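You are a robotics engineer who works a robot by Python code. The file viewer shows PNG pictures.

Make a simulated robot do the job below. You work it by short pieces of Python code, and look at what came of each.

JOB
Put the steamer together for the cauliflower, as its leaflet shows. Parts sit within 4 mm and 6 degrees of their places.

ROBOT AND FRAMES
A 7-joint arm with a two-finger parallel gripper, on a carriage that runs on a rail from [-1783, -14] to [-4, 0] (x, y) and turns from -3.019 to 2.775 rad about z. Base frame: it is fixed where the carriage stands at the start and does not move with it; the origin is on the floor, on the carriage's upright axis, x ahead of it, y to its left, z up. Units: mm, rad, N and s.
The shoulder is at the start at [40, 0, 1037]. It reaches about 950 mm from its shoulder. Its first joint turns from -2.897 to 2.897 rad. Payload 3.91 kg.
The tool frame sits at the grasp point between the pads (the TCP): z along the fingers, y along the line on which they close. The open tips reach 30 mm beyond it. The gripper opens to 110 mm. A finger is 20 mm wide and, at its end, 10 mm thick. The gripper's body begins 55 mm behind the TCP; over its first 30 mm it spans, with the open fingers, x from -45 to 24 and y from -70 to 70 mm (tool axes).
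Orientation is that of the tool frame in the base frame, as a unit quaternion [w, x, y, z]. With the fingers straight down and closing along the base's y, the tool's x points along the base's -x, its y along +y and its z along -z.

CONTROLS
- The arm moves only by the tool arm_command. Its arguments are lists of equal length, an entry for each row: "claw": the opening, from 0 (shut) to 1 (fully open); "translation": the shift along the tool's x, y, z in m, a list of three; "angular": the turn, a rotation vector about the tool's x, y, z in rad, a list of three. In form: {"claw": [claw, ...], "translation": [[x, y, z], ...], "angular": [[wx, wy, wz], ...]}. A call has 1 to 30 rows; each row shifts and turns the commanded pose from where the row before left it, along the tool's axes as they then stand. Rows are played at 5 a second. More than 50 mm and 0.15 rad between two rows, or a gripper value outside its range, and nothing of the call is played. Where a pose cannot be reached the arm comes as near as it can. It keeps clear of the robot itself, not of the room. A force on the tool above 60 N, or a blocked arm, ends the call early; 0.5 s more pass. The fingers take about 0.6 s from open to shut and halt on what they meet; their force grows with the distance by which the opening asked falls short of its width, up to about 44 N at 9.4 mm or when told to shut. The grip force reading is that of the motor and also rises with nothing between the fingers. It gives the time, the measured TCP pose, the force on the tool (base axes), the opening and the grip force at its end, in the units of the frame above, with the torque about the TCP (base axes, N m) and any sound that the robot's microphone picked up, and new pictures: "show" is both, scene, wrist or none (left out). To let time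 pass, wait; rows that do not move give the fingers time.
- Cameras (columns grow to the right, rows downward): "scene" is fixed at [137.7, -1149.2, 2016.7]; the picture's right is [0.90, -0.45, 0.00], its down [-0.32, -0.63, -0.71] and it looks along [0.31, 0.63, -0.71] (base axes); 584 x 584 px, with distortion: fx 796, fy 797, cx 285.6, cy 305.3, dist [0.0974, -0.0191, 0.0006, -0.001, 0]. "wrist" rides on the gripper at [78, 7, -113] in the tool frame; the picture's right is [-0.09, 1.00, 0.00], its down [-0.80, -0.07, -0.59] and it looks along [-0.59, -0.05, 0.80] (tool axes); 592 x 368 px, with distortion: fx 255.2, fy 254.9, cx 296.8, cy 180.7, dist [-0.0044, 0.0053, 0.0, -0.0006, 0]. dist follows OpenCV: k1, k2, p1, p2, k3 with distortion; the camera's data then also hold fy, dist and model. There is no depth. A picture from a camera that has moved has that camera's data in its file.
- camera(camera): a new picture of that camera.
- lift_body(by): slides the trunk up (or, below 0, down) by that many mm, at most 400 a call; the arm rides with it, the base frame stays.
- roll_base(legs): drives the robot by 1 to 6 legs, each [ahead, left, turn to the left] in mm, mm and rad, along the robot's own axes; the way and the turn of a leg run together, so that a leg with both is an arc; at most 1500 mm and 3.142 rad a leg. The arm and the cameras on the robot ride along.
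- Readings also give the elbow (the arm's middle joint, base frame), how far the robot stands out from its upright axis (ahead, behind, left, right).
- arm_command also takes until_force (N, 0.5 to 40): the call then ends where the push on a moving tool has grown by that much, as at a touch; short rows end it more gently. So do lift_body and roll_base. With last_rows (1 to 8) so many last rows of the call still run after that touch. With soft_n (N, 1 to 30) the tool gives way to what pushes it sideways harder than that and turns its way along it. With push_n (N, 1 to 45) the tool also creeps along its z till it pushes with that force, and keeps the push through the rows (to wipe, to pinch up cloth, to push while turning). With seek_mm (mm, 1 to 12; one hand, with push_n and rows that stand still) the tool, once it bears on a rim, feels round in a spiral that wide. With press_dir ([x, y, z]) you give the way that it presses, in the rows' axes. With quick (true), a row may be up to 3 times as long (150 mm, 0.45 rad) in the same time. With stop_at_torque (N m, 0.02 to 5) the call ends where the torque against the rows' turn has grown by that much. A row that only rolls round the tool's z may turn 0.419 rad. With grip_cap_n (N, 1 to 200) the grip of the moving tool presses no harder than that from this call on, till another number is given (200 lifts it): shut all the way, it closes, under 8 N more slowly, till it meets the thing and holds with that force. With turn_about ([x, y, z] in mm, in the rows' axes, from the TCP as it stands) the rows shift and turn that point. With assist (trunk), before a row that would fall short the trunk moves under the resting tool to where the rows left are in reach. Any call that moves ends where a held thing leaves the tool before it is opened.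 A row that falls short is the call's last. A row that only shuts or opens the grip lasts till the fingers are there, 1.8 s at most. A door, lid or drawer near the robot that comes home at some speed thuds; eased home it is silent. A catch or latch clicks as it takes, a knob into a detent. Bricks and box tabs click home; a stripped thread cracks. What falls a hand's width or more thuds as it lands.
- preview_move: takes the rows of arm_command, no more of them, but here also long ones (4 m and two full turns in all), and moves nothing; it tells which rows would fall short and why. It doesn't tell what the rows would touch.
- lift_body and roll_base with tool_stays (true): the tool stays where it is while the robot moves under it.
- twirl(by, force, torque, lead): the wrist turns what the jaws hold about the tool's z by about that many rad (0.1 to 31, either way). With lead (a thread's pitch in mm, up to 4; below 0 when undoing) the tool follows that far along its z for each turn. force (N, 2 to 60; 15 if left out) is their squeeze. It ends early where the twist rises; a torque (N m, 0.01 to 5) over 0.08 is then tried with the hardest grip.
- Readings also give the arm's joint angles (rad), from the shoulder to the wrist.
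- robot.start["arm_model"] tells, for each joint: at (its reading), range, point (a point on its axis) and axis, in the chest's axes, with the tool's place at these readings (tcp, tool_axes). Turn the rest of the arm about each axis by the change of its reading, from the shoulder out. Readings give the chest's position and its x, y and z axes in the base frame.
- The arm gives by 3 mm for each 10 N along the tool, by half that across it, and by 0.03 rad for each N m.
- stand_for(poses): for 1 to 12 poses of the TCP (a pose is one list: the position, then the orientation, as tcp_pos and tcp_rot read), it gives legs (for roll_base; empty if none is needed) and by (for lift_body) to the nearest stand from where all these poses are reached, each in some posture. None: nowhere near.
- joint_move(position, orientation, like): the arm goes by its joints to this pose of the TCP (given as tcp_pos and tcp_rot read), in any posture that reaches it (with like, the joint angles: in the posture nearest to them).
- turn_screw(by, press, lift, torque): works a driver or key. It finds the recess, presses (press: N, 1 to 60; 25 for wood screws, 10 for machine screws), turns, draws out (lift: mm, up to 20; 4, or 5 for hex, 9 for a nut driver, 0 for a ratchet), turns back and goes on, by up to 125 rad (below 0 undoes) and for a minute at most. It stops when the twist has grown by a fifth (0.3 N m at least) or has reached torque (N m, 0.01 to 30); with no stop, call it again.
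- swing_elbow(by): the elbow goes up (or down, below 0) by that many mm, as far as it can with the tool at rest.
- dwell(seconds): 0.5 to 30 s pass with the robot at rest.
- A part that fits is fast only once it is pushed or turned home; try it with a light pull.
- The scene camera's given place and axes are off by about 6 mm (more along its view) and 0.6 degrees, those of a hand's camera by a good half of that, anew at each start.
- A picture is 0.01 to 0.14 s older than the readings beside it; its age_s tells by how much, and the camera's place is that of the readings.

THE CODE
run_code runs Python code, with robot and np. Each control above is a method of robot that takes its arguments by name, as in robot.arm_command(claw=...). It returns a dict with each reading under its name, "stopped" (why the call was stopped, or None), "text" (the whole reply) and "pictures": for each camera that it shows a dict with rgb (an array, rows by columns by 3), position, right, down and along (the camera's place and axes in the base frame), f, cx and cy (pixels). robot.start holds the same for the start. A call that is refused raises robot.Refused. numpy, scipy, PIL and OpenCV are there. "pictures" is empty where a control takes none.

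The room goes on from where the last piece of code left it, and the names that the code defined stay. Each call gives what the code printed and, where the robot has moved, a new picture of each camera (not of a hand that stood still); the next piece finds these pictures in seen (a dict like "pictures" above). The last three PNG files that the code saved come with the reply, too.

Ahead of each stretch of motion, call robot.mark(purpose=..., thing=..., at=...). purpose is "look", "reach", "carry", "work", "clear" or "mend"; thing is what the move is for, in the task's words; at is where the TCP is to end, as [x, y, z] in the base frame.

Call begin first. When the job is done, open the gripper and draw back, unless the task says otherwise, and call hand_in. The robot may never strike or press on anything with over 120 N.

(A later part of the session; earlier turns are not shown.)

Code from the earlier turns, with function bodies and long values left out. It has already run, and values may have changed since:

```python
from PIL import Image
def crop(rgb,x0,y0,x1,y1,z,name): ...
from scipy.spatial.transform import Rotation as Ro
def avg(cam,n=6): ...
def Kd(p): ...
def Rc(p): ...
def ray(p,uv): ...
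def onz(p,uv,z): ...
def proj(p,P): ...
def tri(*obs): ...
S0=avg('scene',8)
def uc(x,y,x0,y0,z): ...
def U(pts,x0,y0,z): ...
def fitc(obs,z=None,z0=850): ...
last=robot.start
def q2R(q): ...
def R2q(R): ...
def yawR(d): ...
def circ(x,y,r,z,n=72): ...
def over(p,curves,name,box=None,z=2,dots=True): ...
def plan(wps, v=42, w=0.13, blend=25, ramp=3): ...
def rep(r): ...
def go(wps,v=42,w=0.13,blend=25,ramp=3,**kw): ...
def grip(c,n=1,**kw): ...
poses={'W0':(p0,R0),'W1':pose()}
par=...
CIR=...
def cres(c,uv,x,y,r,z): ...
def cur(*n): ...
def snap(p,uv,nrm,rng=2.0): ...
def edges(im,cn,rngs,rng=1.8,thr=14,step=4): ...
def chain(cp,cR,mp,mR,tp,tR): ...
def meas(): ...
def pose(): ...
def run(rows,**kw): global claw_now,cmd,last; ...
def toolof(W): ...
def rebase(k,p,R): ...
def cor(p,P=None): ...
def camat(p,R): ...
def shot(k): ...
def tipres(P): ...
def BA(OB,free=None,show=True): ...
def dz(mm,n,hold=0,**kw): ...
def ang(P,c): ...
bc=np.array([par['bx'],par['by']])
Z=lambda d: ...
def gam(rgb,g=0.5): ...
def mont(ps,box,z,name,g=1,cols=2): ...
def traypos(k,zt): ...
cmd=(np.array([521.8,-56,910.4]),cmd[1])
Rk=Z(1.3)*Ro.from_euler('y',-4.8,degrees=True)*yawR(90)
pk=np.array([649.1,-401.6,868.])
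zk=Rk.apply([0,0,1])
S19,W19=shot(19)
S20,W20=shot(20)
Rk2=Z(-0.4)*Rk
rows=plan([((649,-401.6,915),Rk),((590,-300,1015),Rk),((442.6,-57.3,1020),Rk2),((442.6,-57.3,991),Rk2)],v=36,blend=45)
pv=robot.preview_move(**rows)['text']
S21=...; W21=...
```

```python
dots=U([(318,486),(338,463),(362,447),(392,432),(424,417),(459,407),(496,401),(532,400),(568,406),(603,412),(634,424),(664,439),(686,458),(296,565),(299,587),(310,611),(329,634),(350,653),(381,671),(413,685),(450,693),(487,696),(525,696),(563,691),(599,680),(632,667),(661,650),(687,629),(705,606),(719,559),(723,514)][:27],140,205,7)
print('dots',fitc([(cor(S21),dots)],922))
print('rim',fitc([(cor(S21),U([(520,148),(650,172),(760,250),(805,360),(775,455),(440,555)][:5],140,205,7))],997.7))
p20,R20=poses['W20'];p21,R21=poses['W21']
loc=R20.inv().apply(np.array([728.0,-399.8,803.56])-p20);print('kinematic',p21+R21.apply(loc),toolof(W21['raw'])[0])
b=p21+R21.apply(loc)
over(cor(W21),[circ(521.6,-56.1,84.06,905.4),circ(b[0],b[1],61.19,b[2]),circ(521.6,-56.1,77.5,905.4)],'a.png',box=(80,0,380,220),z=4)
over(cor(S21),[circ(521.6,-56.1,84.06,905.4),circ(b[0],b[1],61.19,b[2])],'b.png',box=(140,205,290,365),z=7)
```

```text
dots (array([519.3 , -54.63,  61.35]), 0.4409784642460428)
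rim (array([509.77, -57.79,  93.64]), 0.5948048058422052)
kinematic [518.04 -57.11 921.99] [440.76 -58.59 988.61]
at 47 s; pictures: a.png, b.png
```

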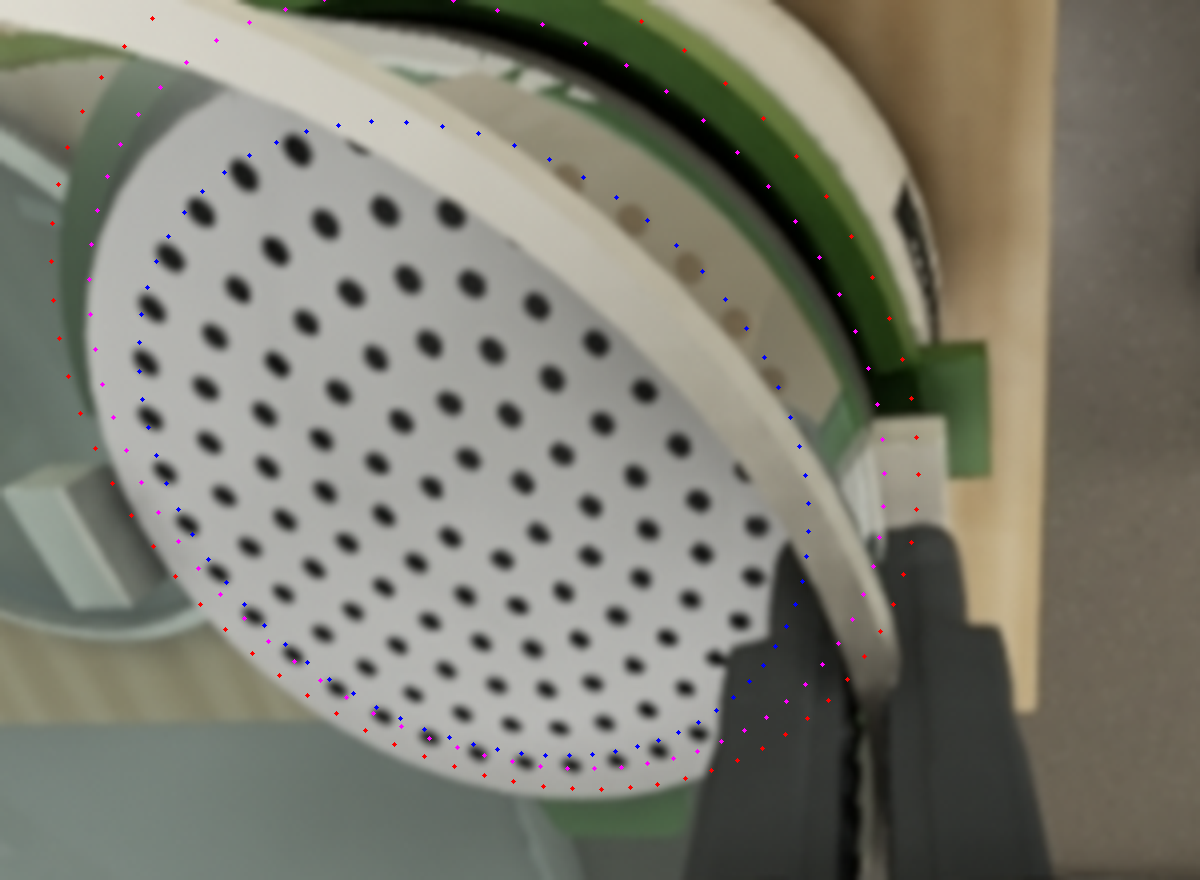

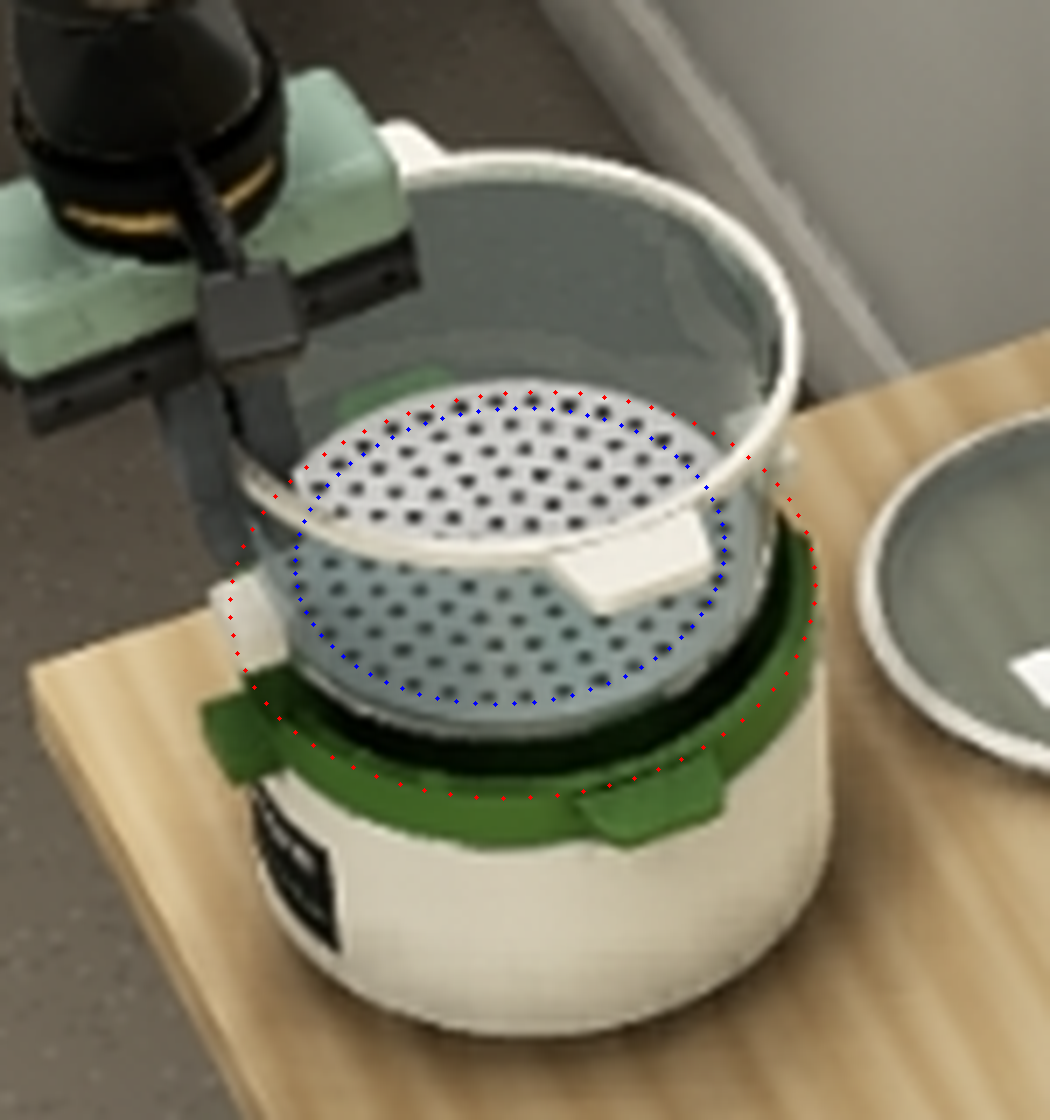

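```python
c=cmd[0]+[1.8,-1.0,0];Rt=Ro.from_euler('y',-0.55,degrees=True)*cmd[1]
go([(c+[0,0,-7],Rt),(c+[0,0,-32],None)],v=4.5,blend=2,ramp=1,until_force=6)
S22,W22=shot(22)
mont([W21,W22],(0,0,400,250),3,'a.png',1,1)
p,R=meas();b=p+R.apply(loc);print(b)
over(cor(S22),[circ(521.6,-56.1,84.06,905.4),circ(521.6,-56.1,61.19,b[2])],'b.png',box=(140,205,290,365),z=7)
```

```text
t 49.6 pos [442.1, -58.6, 965.8] yaw,ry,rx [90.91 -5.43  0.29] F [0.3, 0.2, -1.9] M [-0.01, 0.22, -0.02] gap 3.7 44.3 stop stopped in row 8: the force on the tool changed by as much as was asked; the commanded pose now lies on the row's line, as far along as the tool got q [0.457, 0.204, 0.333, 2.182, -0.08, 0.672, -1.66]
    ["joints allow a turn about the tool's z of: [4.887, -2.269]", "stopped in row 8: the force on the tool changed by as much as was asked; the commanded pose now lies on the row's line, as far along as the tool got"]
[521.18 -58.24 900.09]
at 50 s; pictures: scene, wrist, a.png, b.png
```

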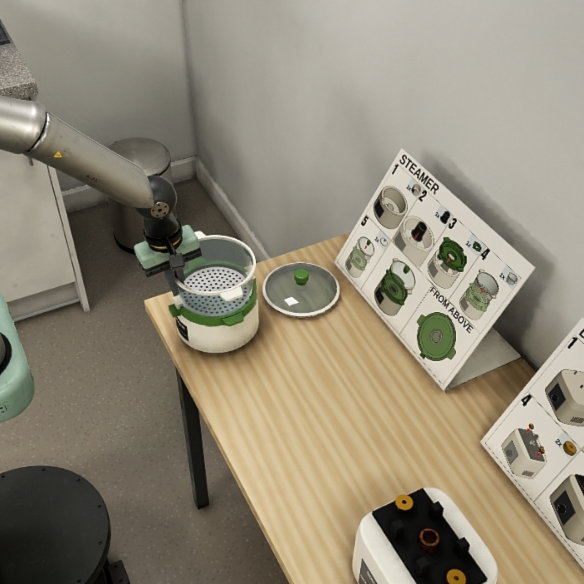

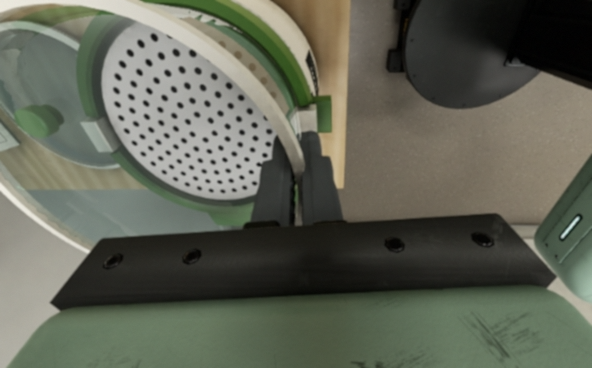

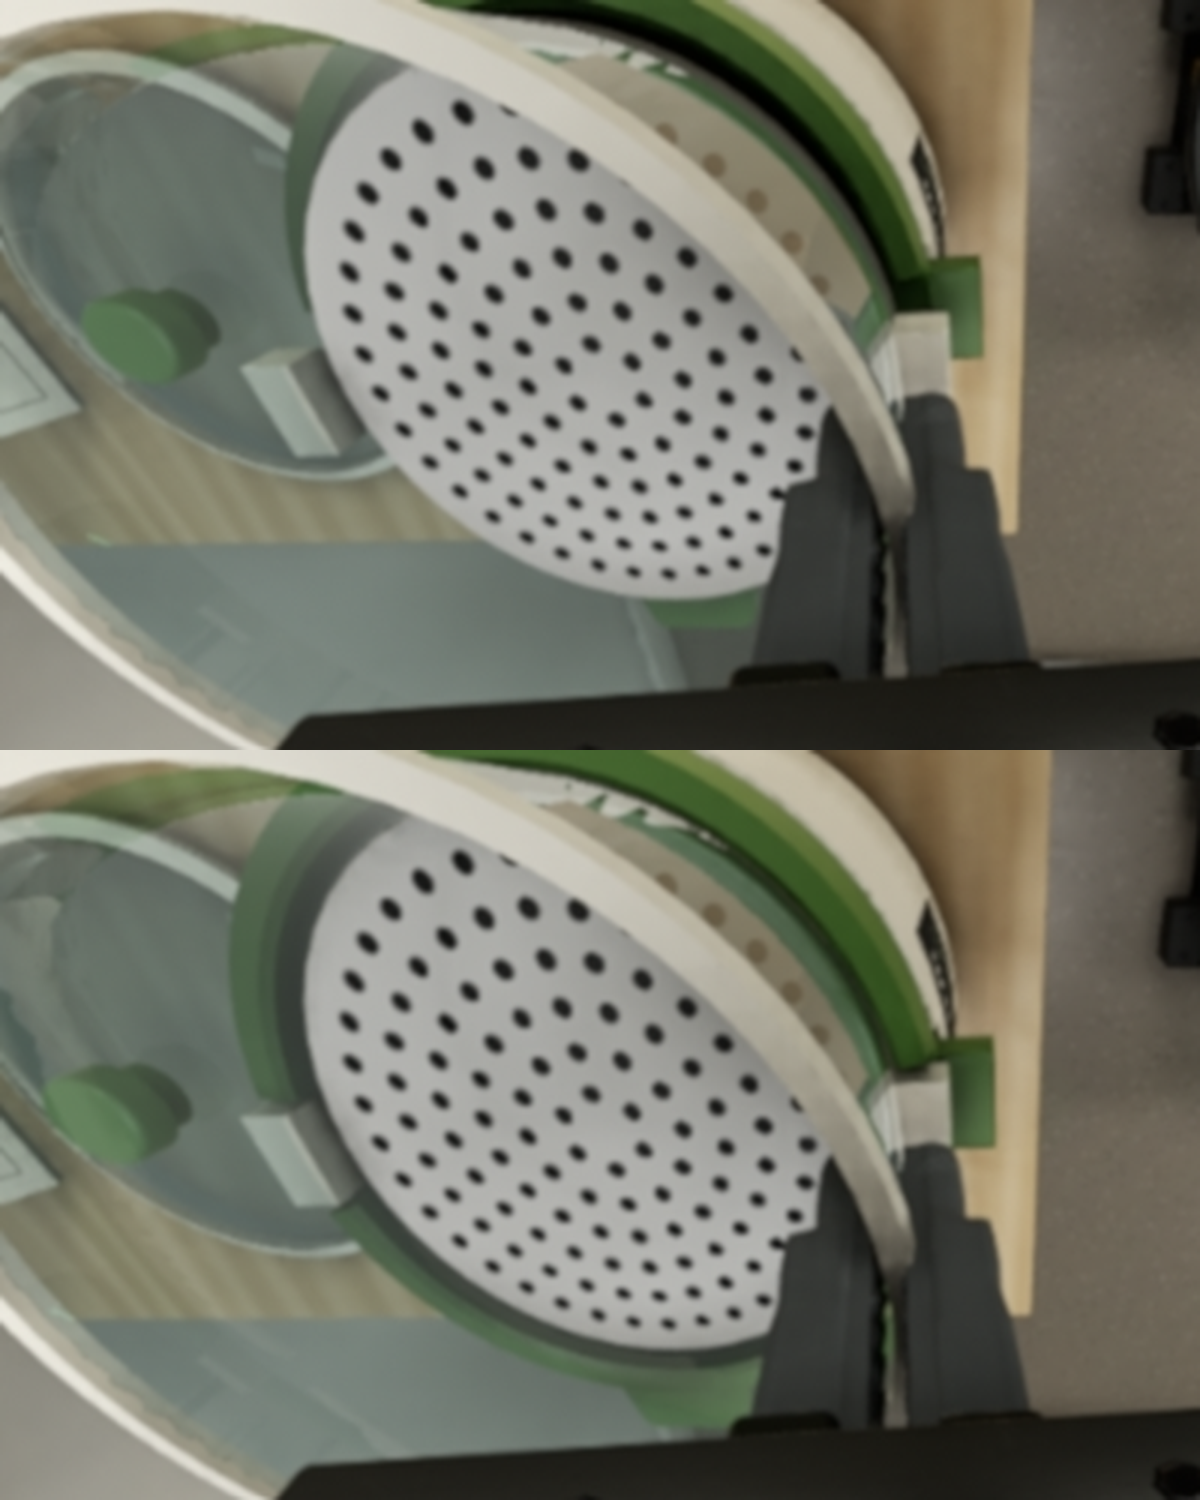

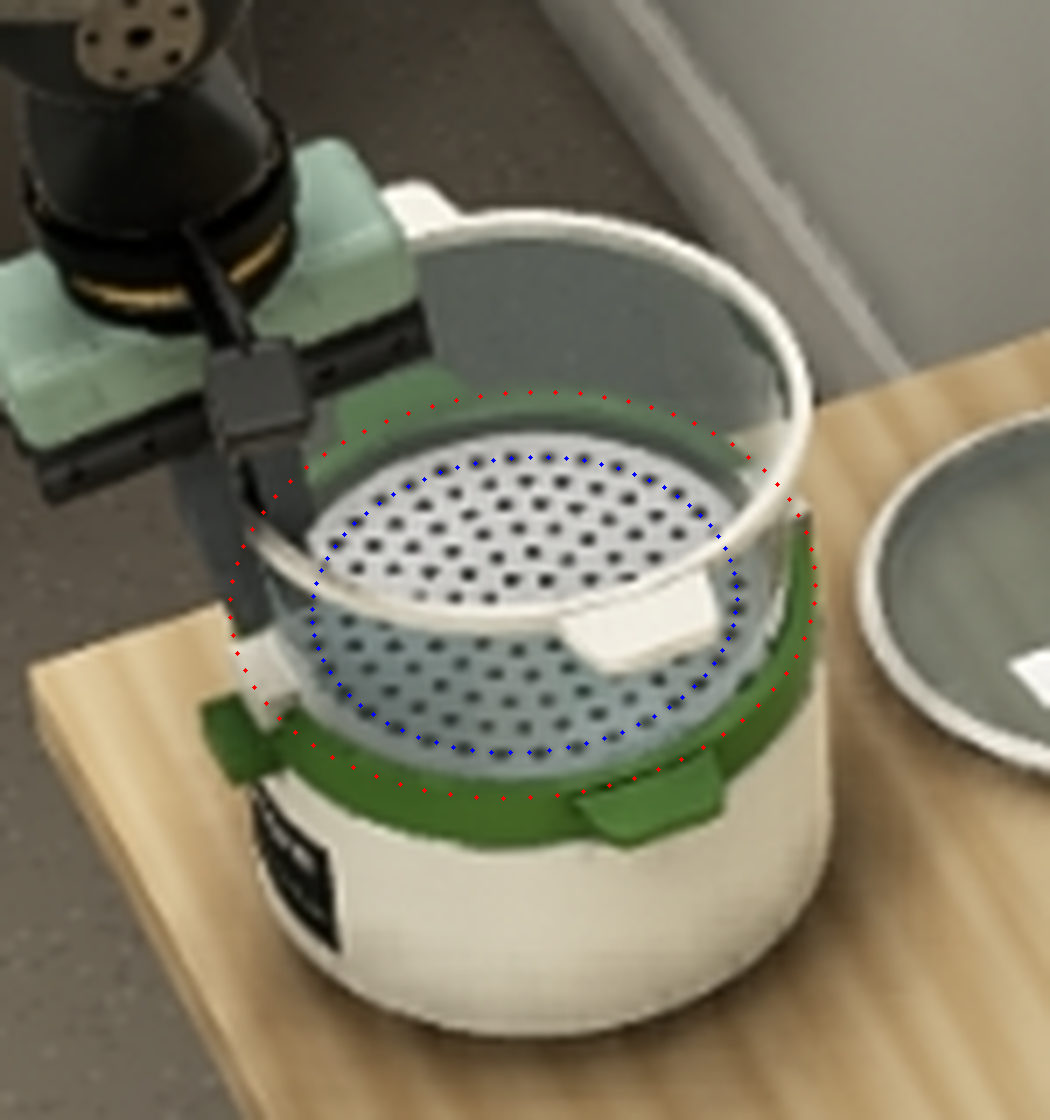

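```python
robot.mark(purpose="work",thing="steamer basket",at=[442.1,-58.6,965.3])
dz(-5.5,2,hold=1)
S23,W23=shot(23)
dz(4.5,2)
S24,W24=shot(24)
mont([S22,S23,S24],(150,215,275,360),4,'b.png',1,3)
par.update(nz=850,nR=16.5);CIR['knob']=('lx','ly','nR','nz')
LO=[('S13','knob',U([(560,222),(645,285),(472,285),(555,347),(500,242),(620,242)],255,250,12)),('W10','knob',U([(152,790),(215,893),(345,940),(420,880),(230,728),(350,785)],0,10,6))]
BA(LO,free=['lx','ly','nR','nz'])
```

```text
t 50.2 pos [442.1, -58.5, 965.7] yaw,ry,rx [90.82 -5.76  0.12] F [-1.3, 0.2, 10.6] M [-0.06, 0.22, -0.02] gap 3.7 43.8 stop None q [0.456, 0.204, 0.332, 2.183, -0.084, 0.667, -1.658]
    ["joints allow a turn about the tool's z of: [5.76, -2.269]"]
t 50.8 pos [442.6, -58.8, 965.7] yaw,ry,rx [90.9  -5.59  0.12] F [-0.3, 0.7, 2.0] M [-0.02, 0.15, 0.03] gap 3.7 44.0 stop None q [0.456, 0.204, 0.332, 2.182, -0.084, 0.672, -1.658]
    ["joints allow a turn about the tool's z of: [4.887, -2.269]"]
S13 knob 6 -0.06/0.15; W10 knob 6 -0.38/0.54
extra [-0.17  0.04  0.5  -0.27 -0.23  0.16 -0.19 -0.13 -0.26 -0.07 -0.24 -0.18
  0.62 -0.2  -0.37  0.13 -0.62]
lx=726.31(0.6), ly=-42.85(0.3), nR=15.66(0.3), nz=852.33(0.6)
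at 51 s; pictures: scene, wrist, b.png
```

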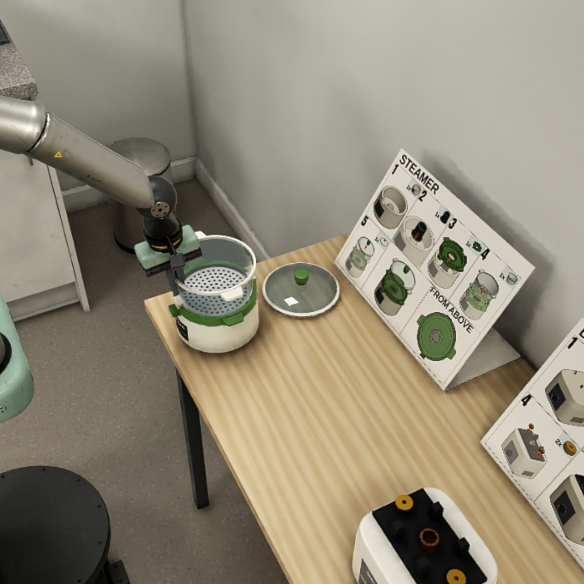

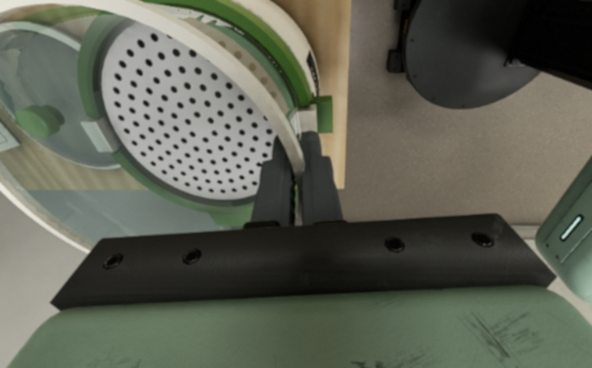

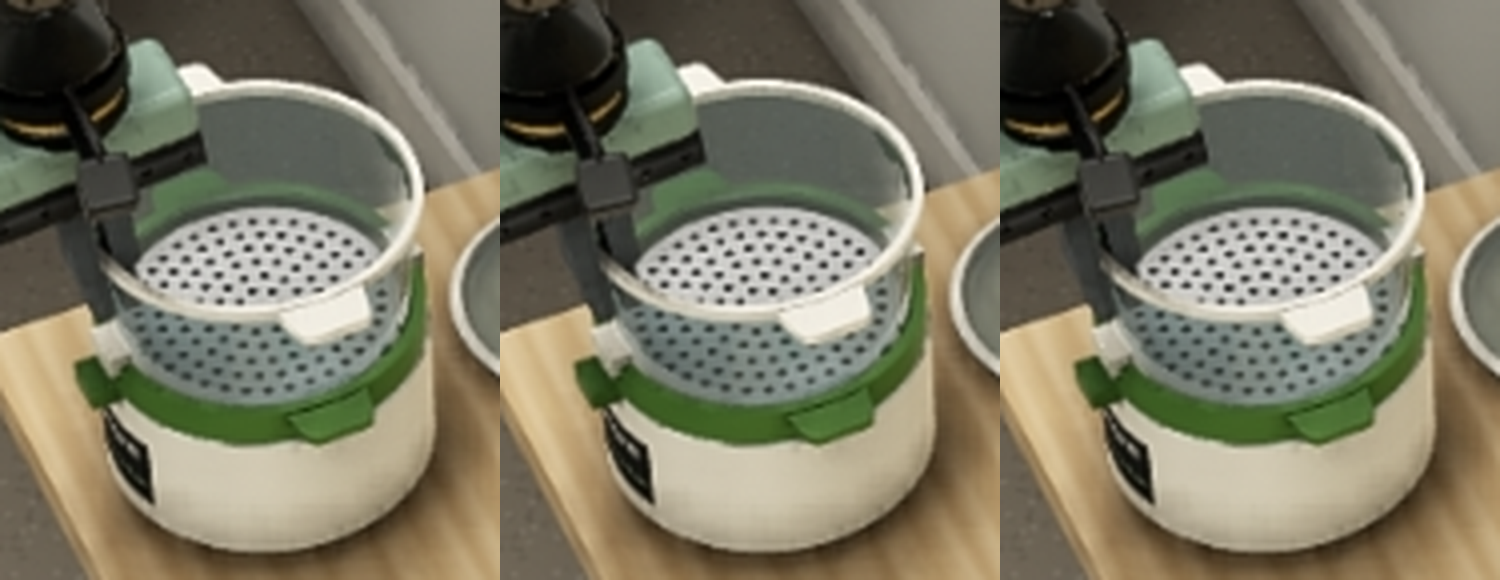

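```python
robot.mark(purpose="clear",thing="steamer basket",at=[437,-58,1035])
grip(0.26)
robot.mark(purpose="reach",thing="steamer lid",at=[726,-43.5,863])
rows=plan([((438,-58.6,1015),None,0.3),((436.5,-58.6,1042),None,0.35),((726,-43.5,1042),yawR(90),0.52),((726,-43.5,905),yawR(90),0.52)],v=44,blend=70)
pv=robot.preview_move(**rows)['text'];print(pv)
if 'every row' in pv:
    run(rows);S25,W25=shot(25)
    over(cor(W25),cur('knob','lid'),'a.png',box=(140,0,460,240),z=4)
    over(cor(S25),[circ(521.6,-56.1,84.06,905.4),circ(521.6,-56.1,61.19,900),circ(521.6,-56.1,83.3,975.7)],'b.png',box=(140,205,290,365),z=7)
```

```text
t 51.4 pos [442.8, -58.6, 964.0] yaw,ry,rx [90.9  -5.59  0.12] F [-0.3, 0.0, 0.0] M [0.0, 0.01, 0.01] gap 28.7 0.0 stop None q [0.456, 0.206, 0.332, 2.183, -0.084, 0.668, -1.656]
    ['mean force: [-0.22, 0.2, 1.09]', "joints allow a turn about the tool's z of: [4.887, -2.269]"]
every row is in reach
t 54.7 pos [726.2, -43.2, 906.0] yaw,ry,rx [90.16 -0.08 -0.41] F [-0.3, 0.5, -0.4] M [-0.01, 0.01, -0.02] gap 55.5 0.1 stop None q [0.185, 1.014, 0.276, 0.955, -0.26, 1.201, -1.513]
    ["joints allow a turn about the tool's z of: [4.887, -1.745]"]
at 55 s; pictures: scene, wrist, a.png, b.png
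```

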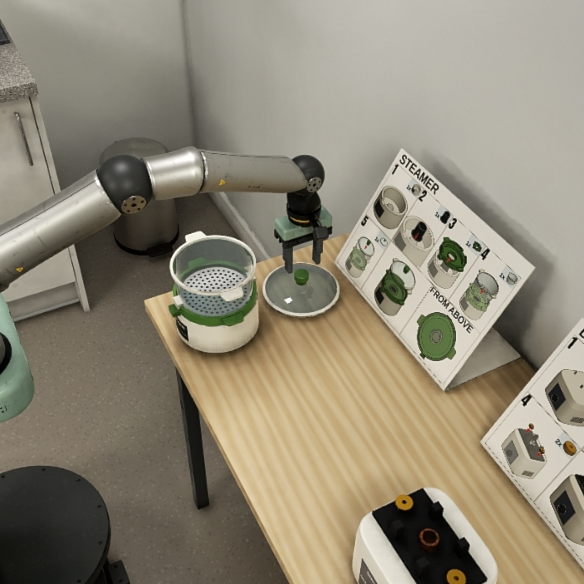

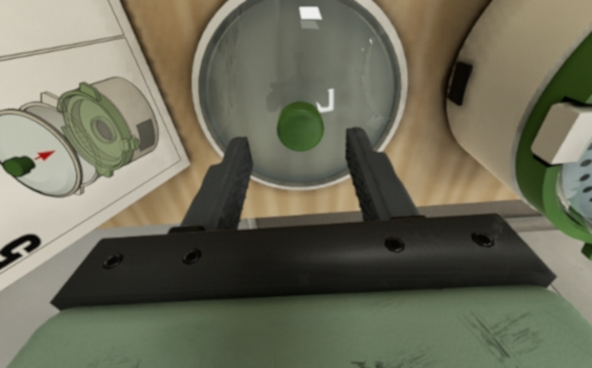

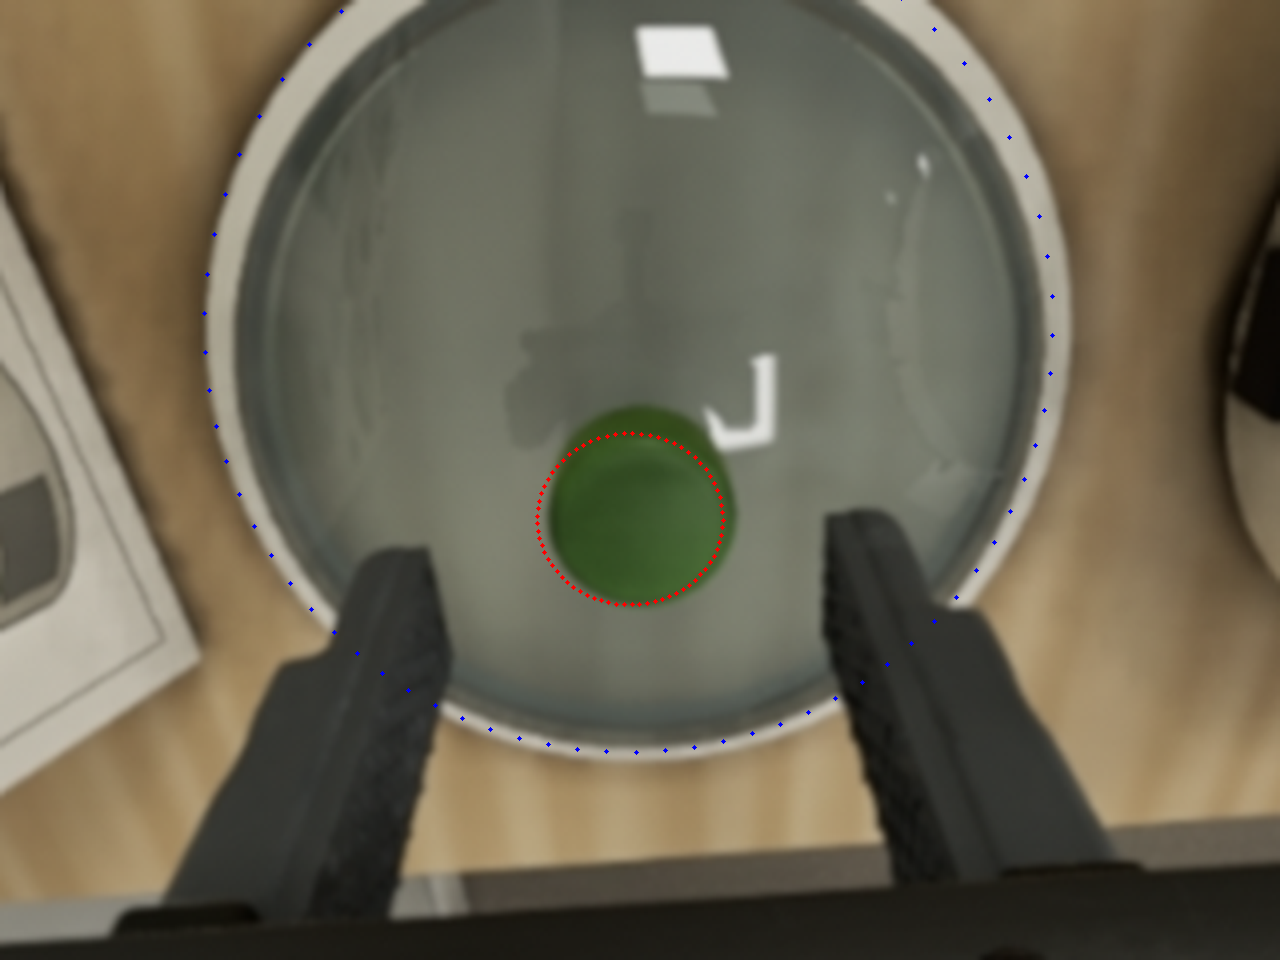

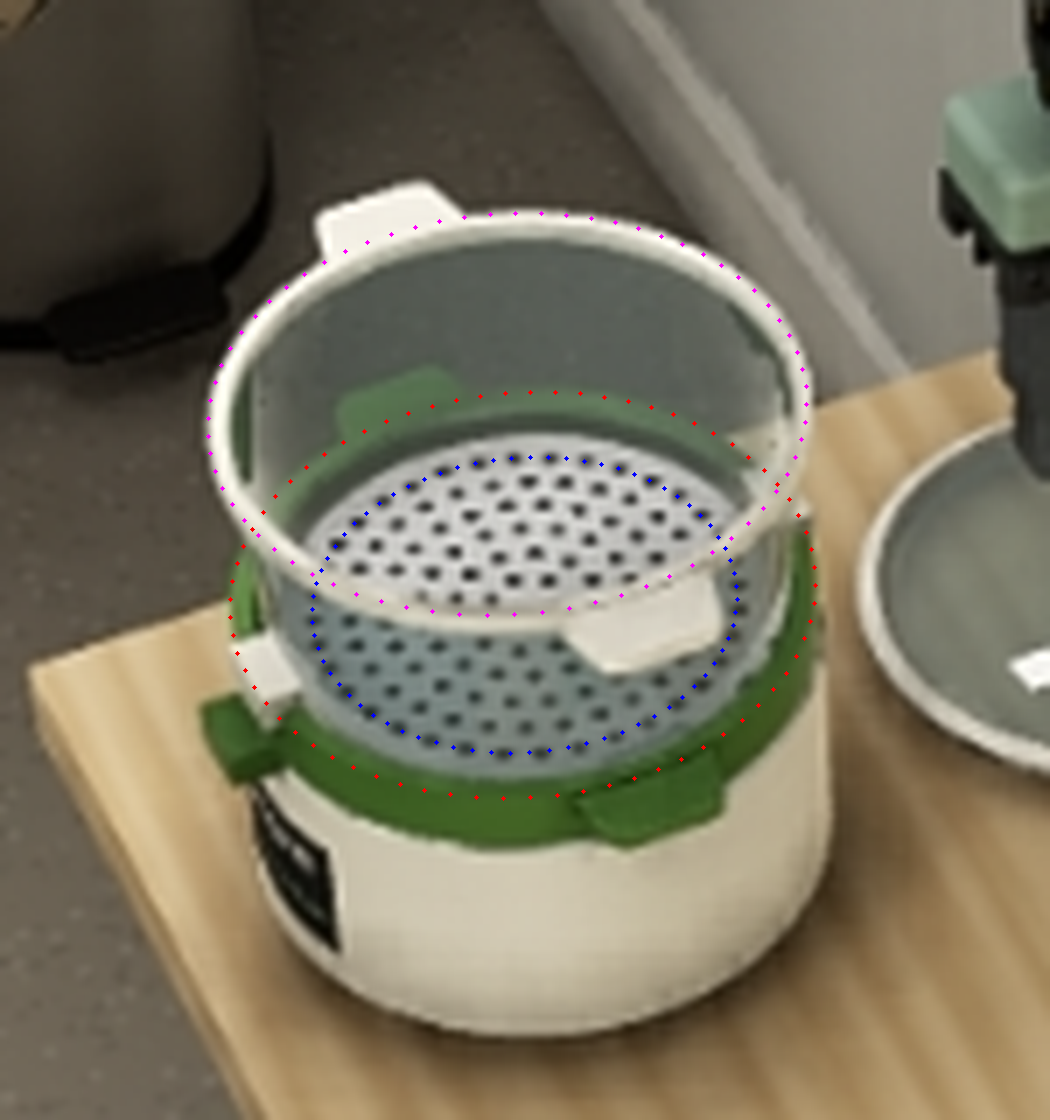

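```python
go([((724.7,-43,863),yawR(90),0.44)],v=22,ramp=2)
grip(0,2,grip_cap_n=35)
S26,W26=shot(26)
if 26<last['finger_gap']<35:
    robot.mark(purpose="carry",thing="steamer lid",at=[521.6,-56.3,1033])
    rows=plan([((724.7,-43,1080),None),((521.6,-56.5,1080),None),((521.6,-56.5,1054),None)],v=38,blend=50)
    pv=robot.preview_move(**rows)['text'];print(pv)
    if 'every row' in pv:
        run(rows);S27,W27=shot(27)
        mont([W26,W27],(100,0,500,240),3,'a.png',1,1)
        over(cor(S27),[circ(521.6,-56.1,83.3,975.7)],'b.png',box=(150,195,280,325),z=8)
```

```text
t 55.9 pos [725.6, -44.8, 864.2] yaw,ry,rx [90.16 -0.08 -0.41] F [0.1, 0.0, 0.0] M [0.01, 0.02, -0.02] gap 47.6 0.1 stop None q [0.183, 1.061, 0.269, 0.988, -0.267, 1.124, -1.504]
    ["joints allow a turn about the tool's z of: [5.061, -1.745]"]
t 57.1 pos [725.6, -44.8, 864.4] yaw,ry,rx [90.16 -0.08 -0.41] F [0.8, -0.2, -0.5] M [0.0, -0.06, -0.04] gap 30.5 35.4 stop None q [0.183, 1.061, 0.269, 0.988, -0.267, 1.124, -1.504]
    ['mean force: [-0.18, -0.24, -0.1]', "joints allow a turn about the tool's z of: [5.061, -1.745]"]
every row is in reach
t 60.3 pos [523.5, -57.0, 1054.9] yaw,ry,rx [90.16  0.08 -0.41] F [0.1, 0.1, -1.6] M [0.03, 0.0, -0.02] gap 30.5 35.0 stop None q [0.382, 0.312, 0.326, 1.744, -0.119, 1.107, -1.59]
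    ["joints allow a turn about the tool's z of: [4.887, -2.269]"]
at 60 s; pictures: scene, wrist, a.png, b.png
```

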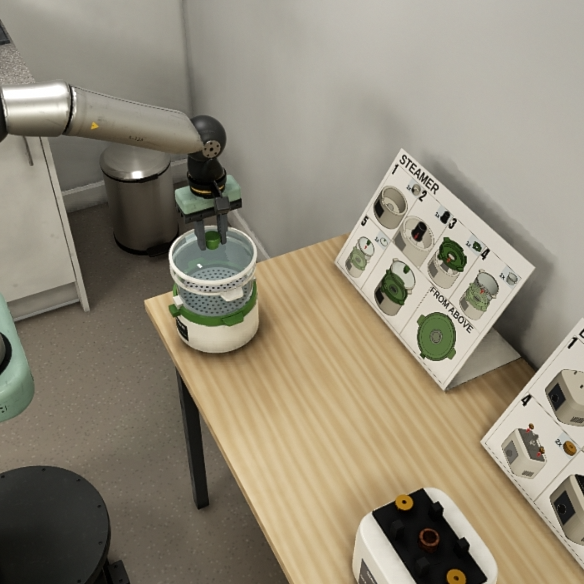

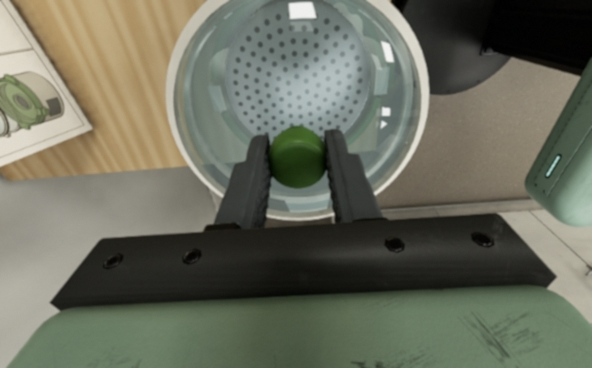

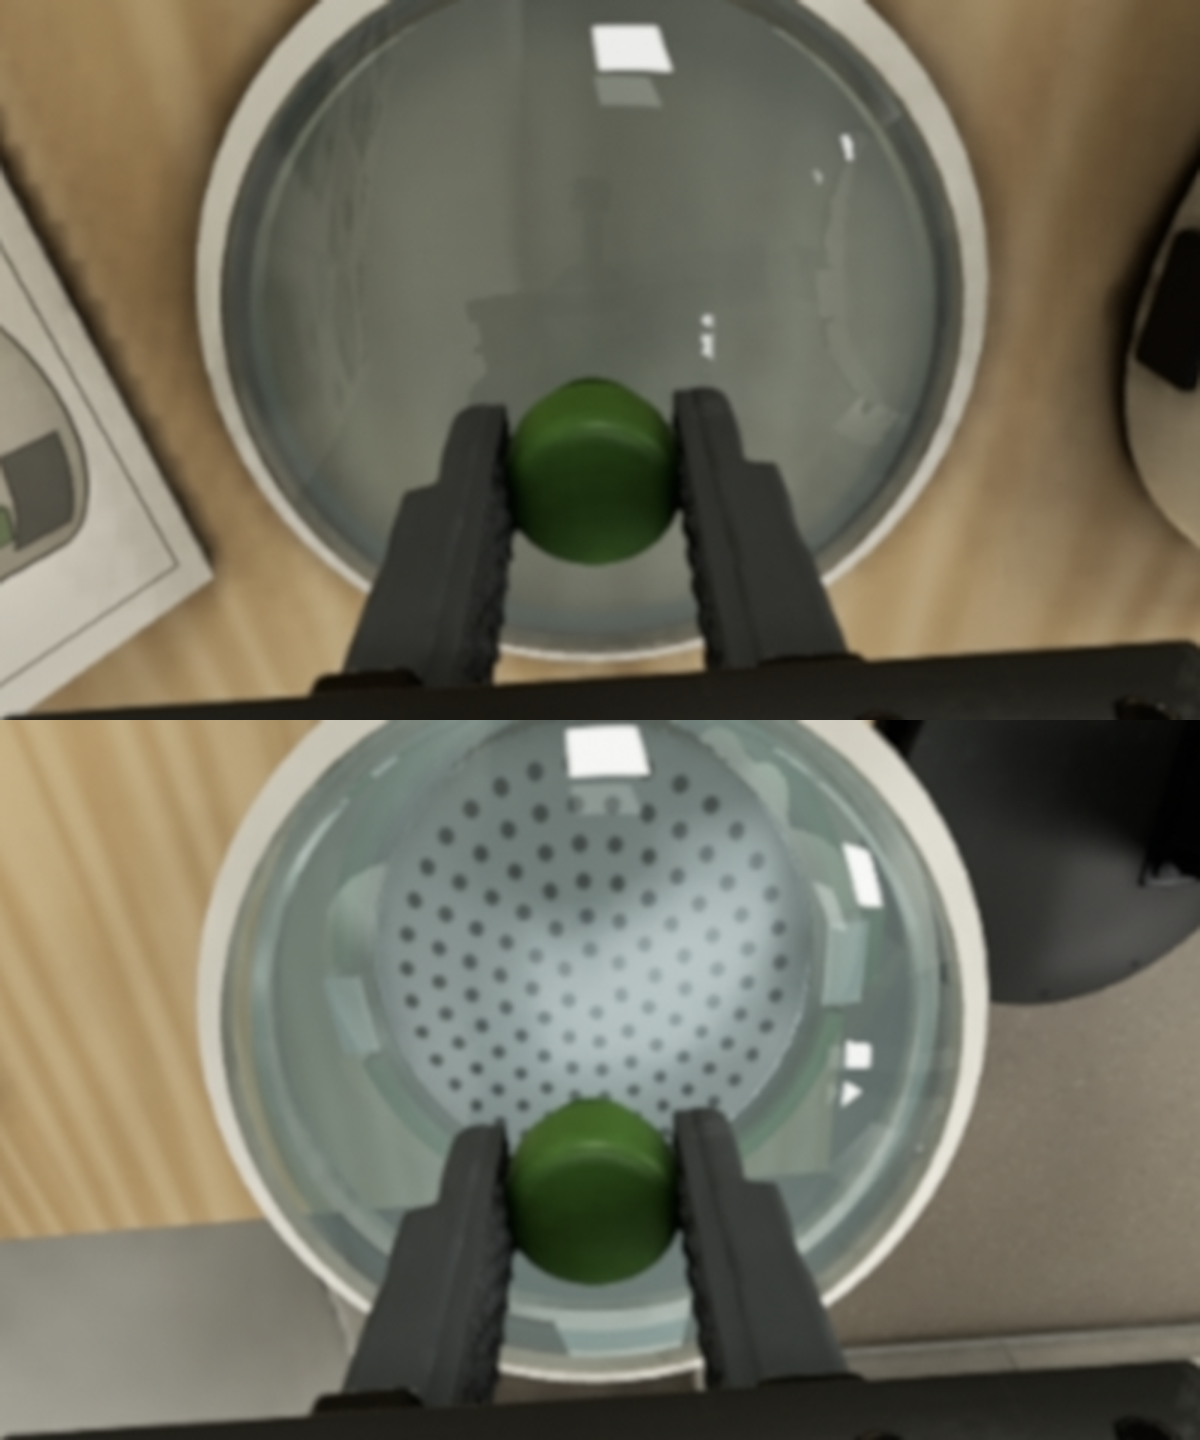

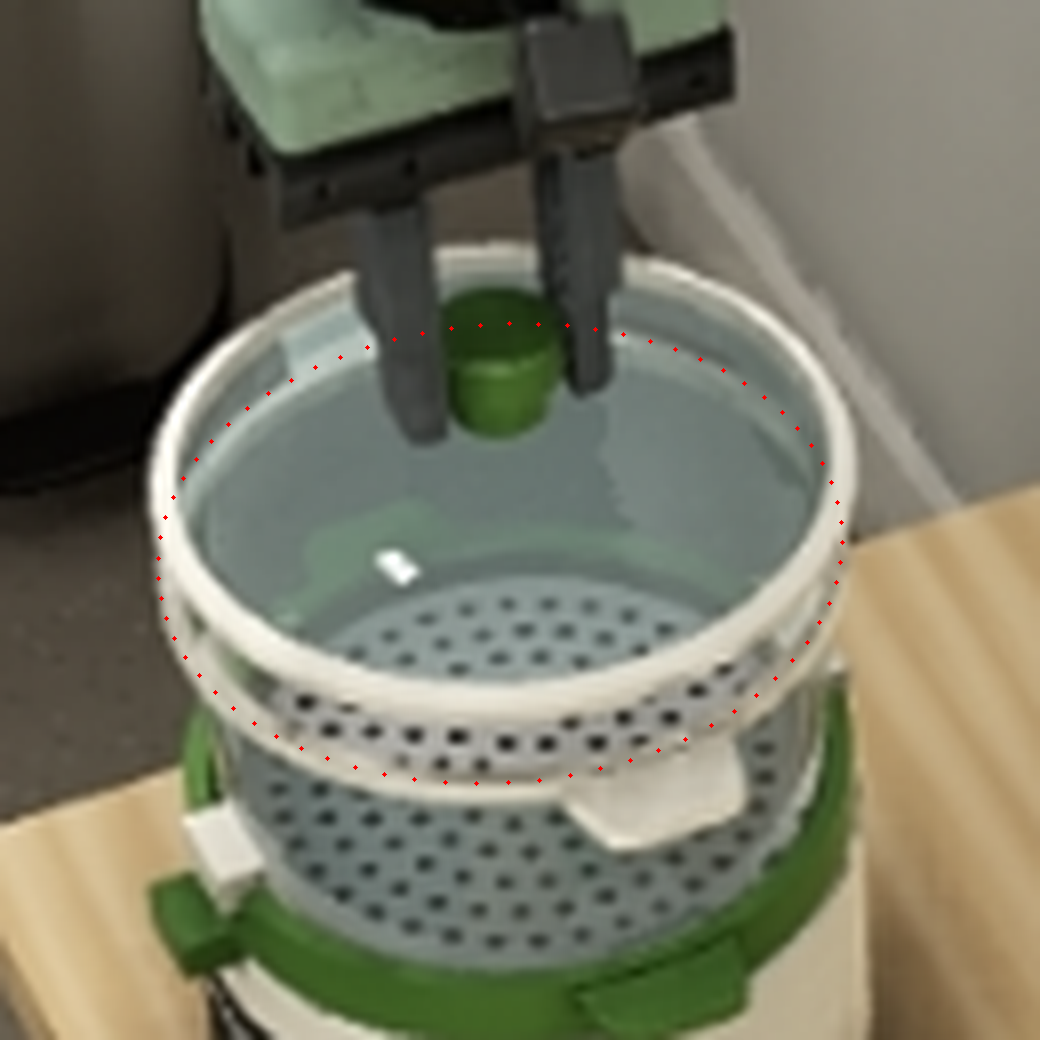

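```python
dzl=1054.9-864.4
par.update(k2x=521.6,k2y=-56.1,k2z=975.7,k2R=83.3,l2x=523.5,l2y=-56,l2z=808+dzl,l2R=85,n2z=852.3+dzl)
CIR.update(k2=('k2x','k2y','k2R','k2z'),l2=('l2x','l2y','l2R','l2z'),n2=('l2x','l2y','nR','n2z'))
for it in range(2):BA([edges('S25','k2',[(0,70),(115,180)])],free=['k2x','k2y','k2R'],show=False)
print('basket scene',par['k2x'],par['k2y'],par['k2R'])
wd=np.array([(535,772),(500,787),(471,809),(446,836),(427,867),(414,900),(407,934),(406,968),(411,1001),(422,1032),(436,1060),(455,1084),(477,1106),(680,784),(711,804),(737,830),(757,861),(772,893),(779,928),(780,962),(776,995),(766,1026),(752,1055),(734,1080),(713,1102)])-[0,720]
print('basket wrist',fitc([(cor(W27),U(wd,100,0,3))],900))
print('lid table scene',fitc([(cor(S25),edges('S25','lid',[(130,360)],2.5)[2])],808), 'grasped',fitc([(cor(S26),edges('S26','lid',[(130,360)],2.5)[2])],808))
print('lid scene',fitc([(cor(S27),edges('S27','l2',[(95,165),(-25,40)],2.5)[2])],par['l2z']),fitc([(cor(S27),U([(500,243),(857,460),(150,485),(500,720)],150,195,8))],par['l2z']))
print('knob scene',onz(cor(S27),U([(502,326)],150,195,8),par['n2z']))
print('lid wrist',fitc([(cor(W27),U([(197,290),(215,165),(320,3),(870,3),(960,150),(988,290),(950,440),(830,585),(600,660),(365,590),(240,450)],100,0,3))],par['l2z']))
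print('knob wrist',fitc([(cor(W27),U([(510,490),(595,563),(680,485),(595,415)],100,0,3))],par['n2z']))
```

```text
basket scene 522.1379556602333 -56.589126536218885 84.11835747310397
basket wrist (array([522.68, -55.95,  61.48]), 0.16278204657050246)
lid table scene (array([724.29, -46.99,  81.29]), 1.354095556969779) grasped (array([724.22, -47.16,  81.12]), 1.3477968178366924)
lid scene (array([524.51, -52.93,  84.2 ]), 0.8741905774392413) (array([524.13, -56.31,  85.96]), 0.732002541733062)
knob scene [[ 526.84  -55.29 1042.8 ]]
lid wrist (array([523.29, -55.72,  86.43]), 0.32164633972626966)
knob wrist (array([523.31, -55.89,  15.66]), 0.227542649161891)
at 60 s; pictures: none, as the robot has not moved
```

```python
c=cmd[0]+[-1.1,-0.3,0]
go([(c+[0,0,-6],None),(c+[0,0,-32],None)],v=4.5,blend=2,ramp=1,until_force=10)
S28,W28=shot(28)
crop(W28['rgb'],100,0,500,240,3,'a.png')
over(cor(S28),[circ(522.1,-56.5,84,975.7)],'b.png',box=(150,195,280,325),z=8)
```

```text
t 62.4 pos [521.1, -55.2, 1033.9] yaw,ry,rx [90.16 -0.08 -0.41] F [0.2, -0.5, -0.1] M [0.01, -0.06, 0.0] gap 30.5 35.0 stop stopped in row 8: the force on the tool changed by as much as was asked; the commanded pose now lies on the row's line, as far along as the tool got q [0.375, 0.332, 0.323, 1.78, -0.129, 1.049, -1.578]
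    ["joints allow a turn about the tool's z of: [4.887, -2.269]", "stopped in row 8: the force on the tool changed by as much as was asked; the commanded pose now lies on the row's line, as far along as the tool got"]
at 62 s; pictures: scene, wrist, a.png, b.png
```

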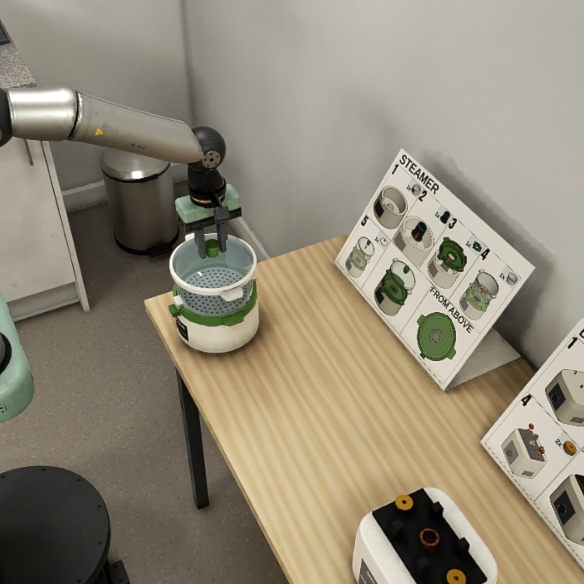

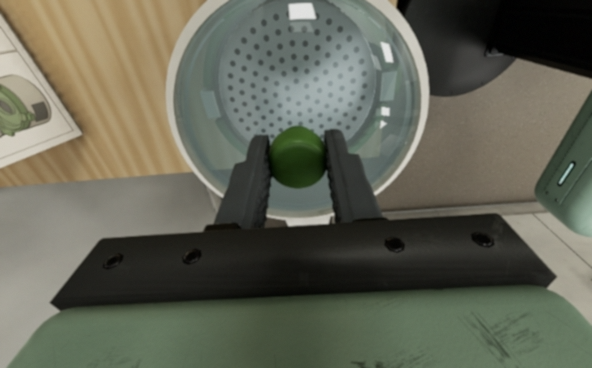

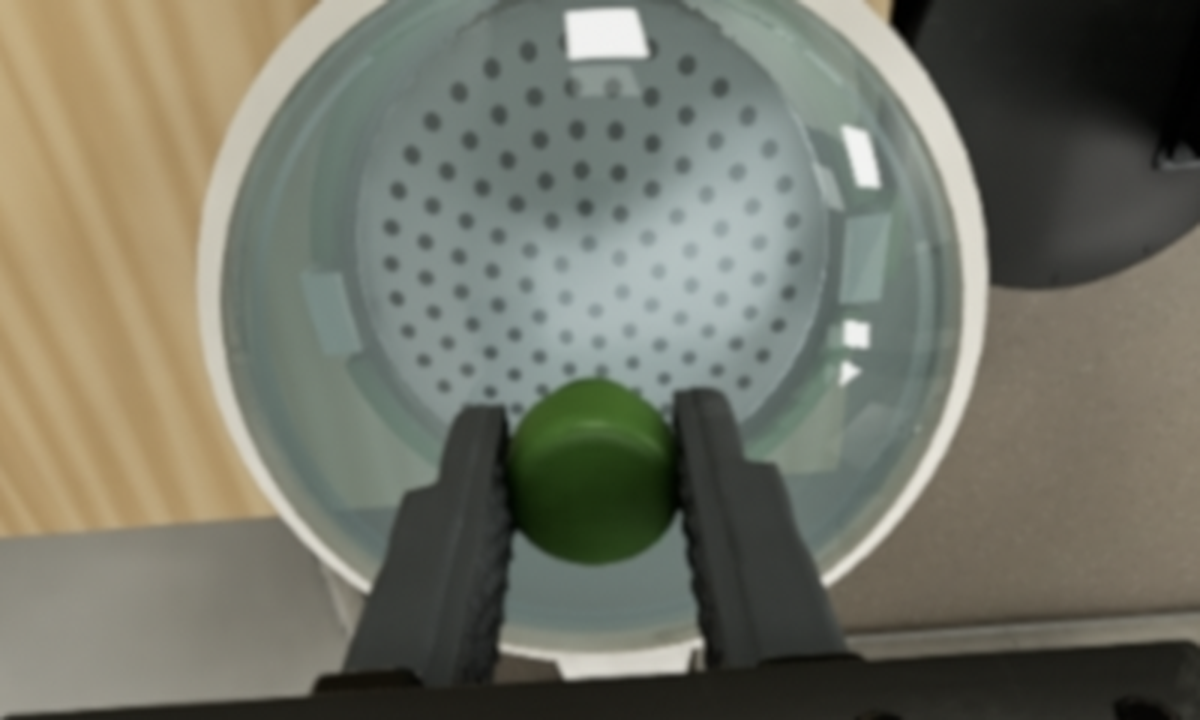

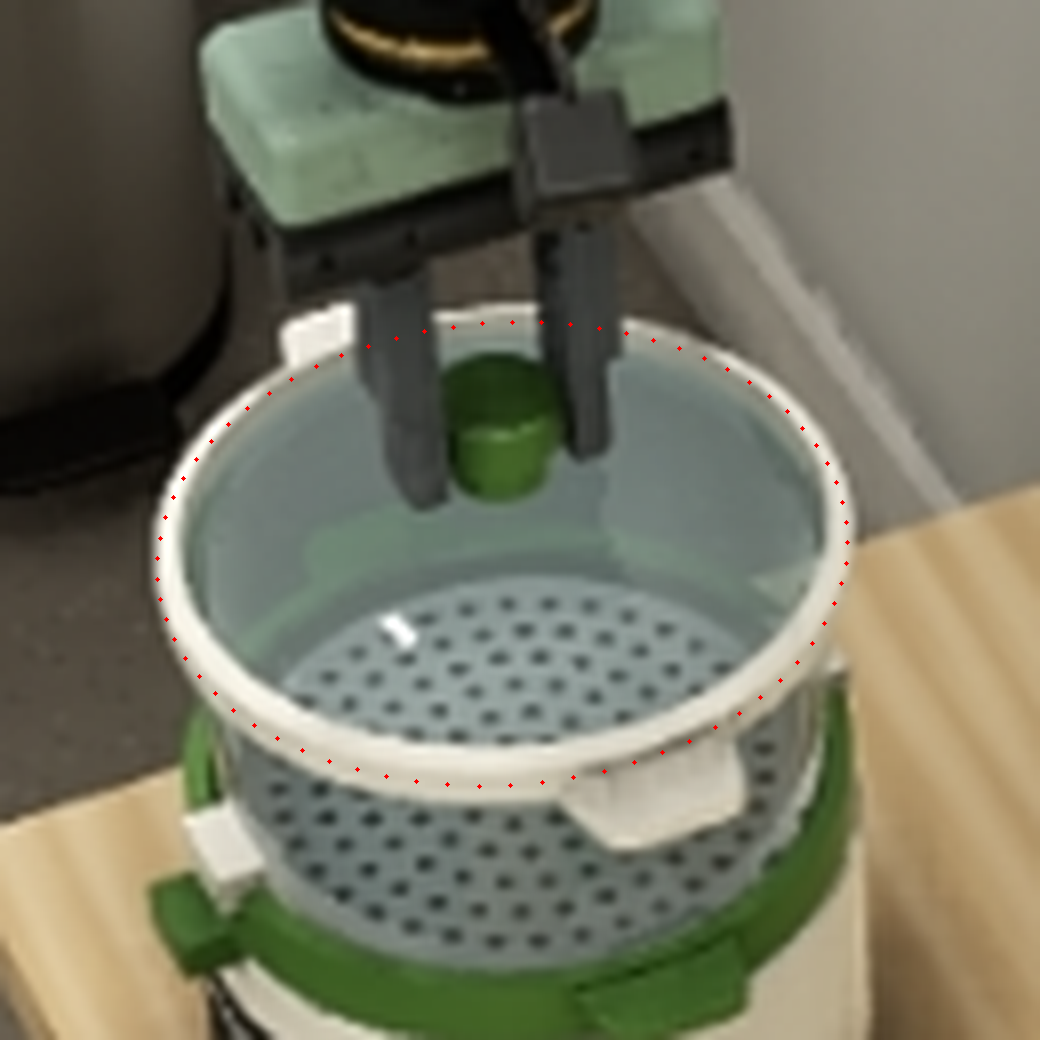

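```python
robot.mark(purpose="clear",thing="steamer lid",at=[490,-90,1160])
grip(0.5)
go([((521.1,-55.2,1085),None,0.7),((490,-90,1160),None,1.0)],v=40,blend=30)
S29,W29=shot(29)
crop(W29['rgb'],120,0,440,240,4,'a.png')
crop(S29['rgb'],140,205,290,365,7,'b.png')
Image.fromarray(np.clip(np.abs(S29['rgb'].astype(int)-S0['rgb'])*3,0,255).astype(np.uint8)).save('c.png')
par.update(l2x=522.5,l2y=-56,l2z=808+169.5,l2R=86)
print('lid',fitc([(cor(W29),edges('W29','l2',[(-70,70),(110,250)],3)[2])],par['l2z']))
e=edges('S29','bbot',[(200,320)]);e0=edges('S2','bbot',[(200,320)]);print('base shift px',e[2].mean(0)-e0[2].mean(0),len(e[2]),len(e0[2]))
```

```text
t 63.0 pos [521.0, -55.2, 1033.9] yaw,ry,rx [90.16 -0.08 -0.41] F [0.5, 0.0, 0.5] M [-0.02, 0.0, -0.02] gap 54.7 0.1 stop None q [0.377, 0.332, 0.323, 1.78, -0.129, 1.049, -1.578]
    ['mean force: [-0.13, -0.2, 0.11]', "joints allow a turn about the tool's z of: [4.887, -2.269]"]
t 64.6 pos [490.0, -91.8, 1158.7] yaw,ry,rx [90.16  0.24 -0.24] F [-0.4, -0.7, 0.1] M [0.01, -0.01, -0.03] gap 109.6 0.0 stop None q [0.461, 0.175, 0.302, 1.625, -0.056, 1.351, -1.723]
    ["joints allow a turn about the tool's z of: [4.712, -1.222]"]
lid (array([520.85, -56.08,  85.53]), 0.9327630443564091)
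base shift px [-0.01 -0.01] 30 30
at 65 s; pictures: scene, wrist, a.png, b.png, c.png
```

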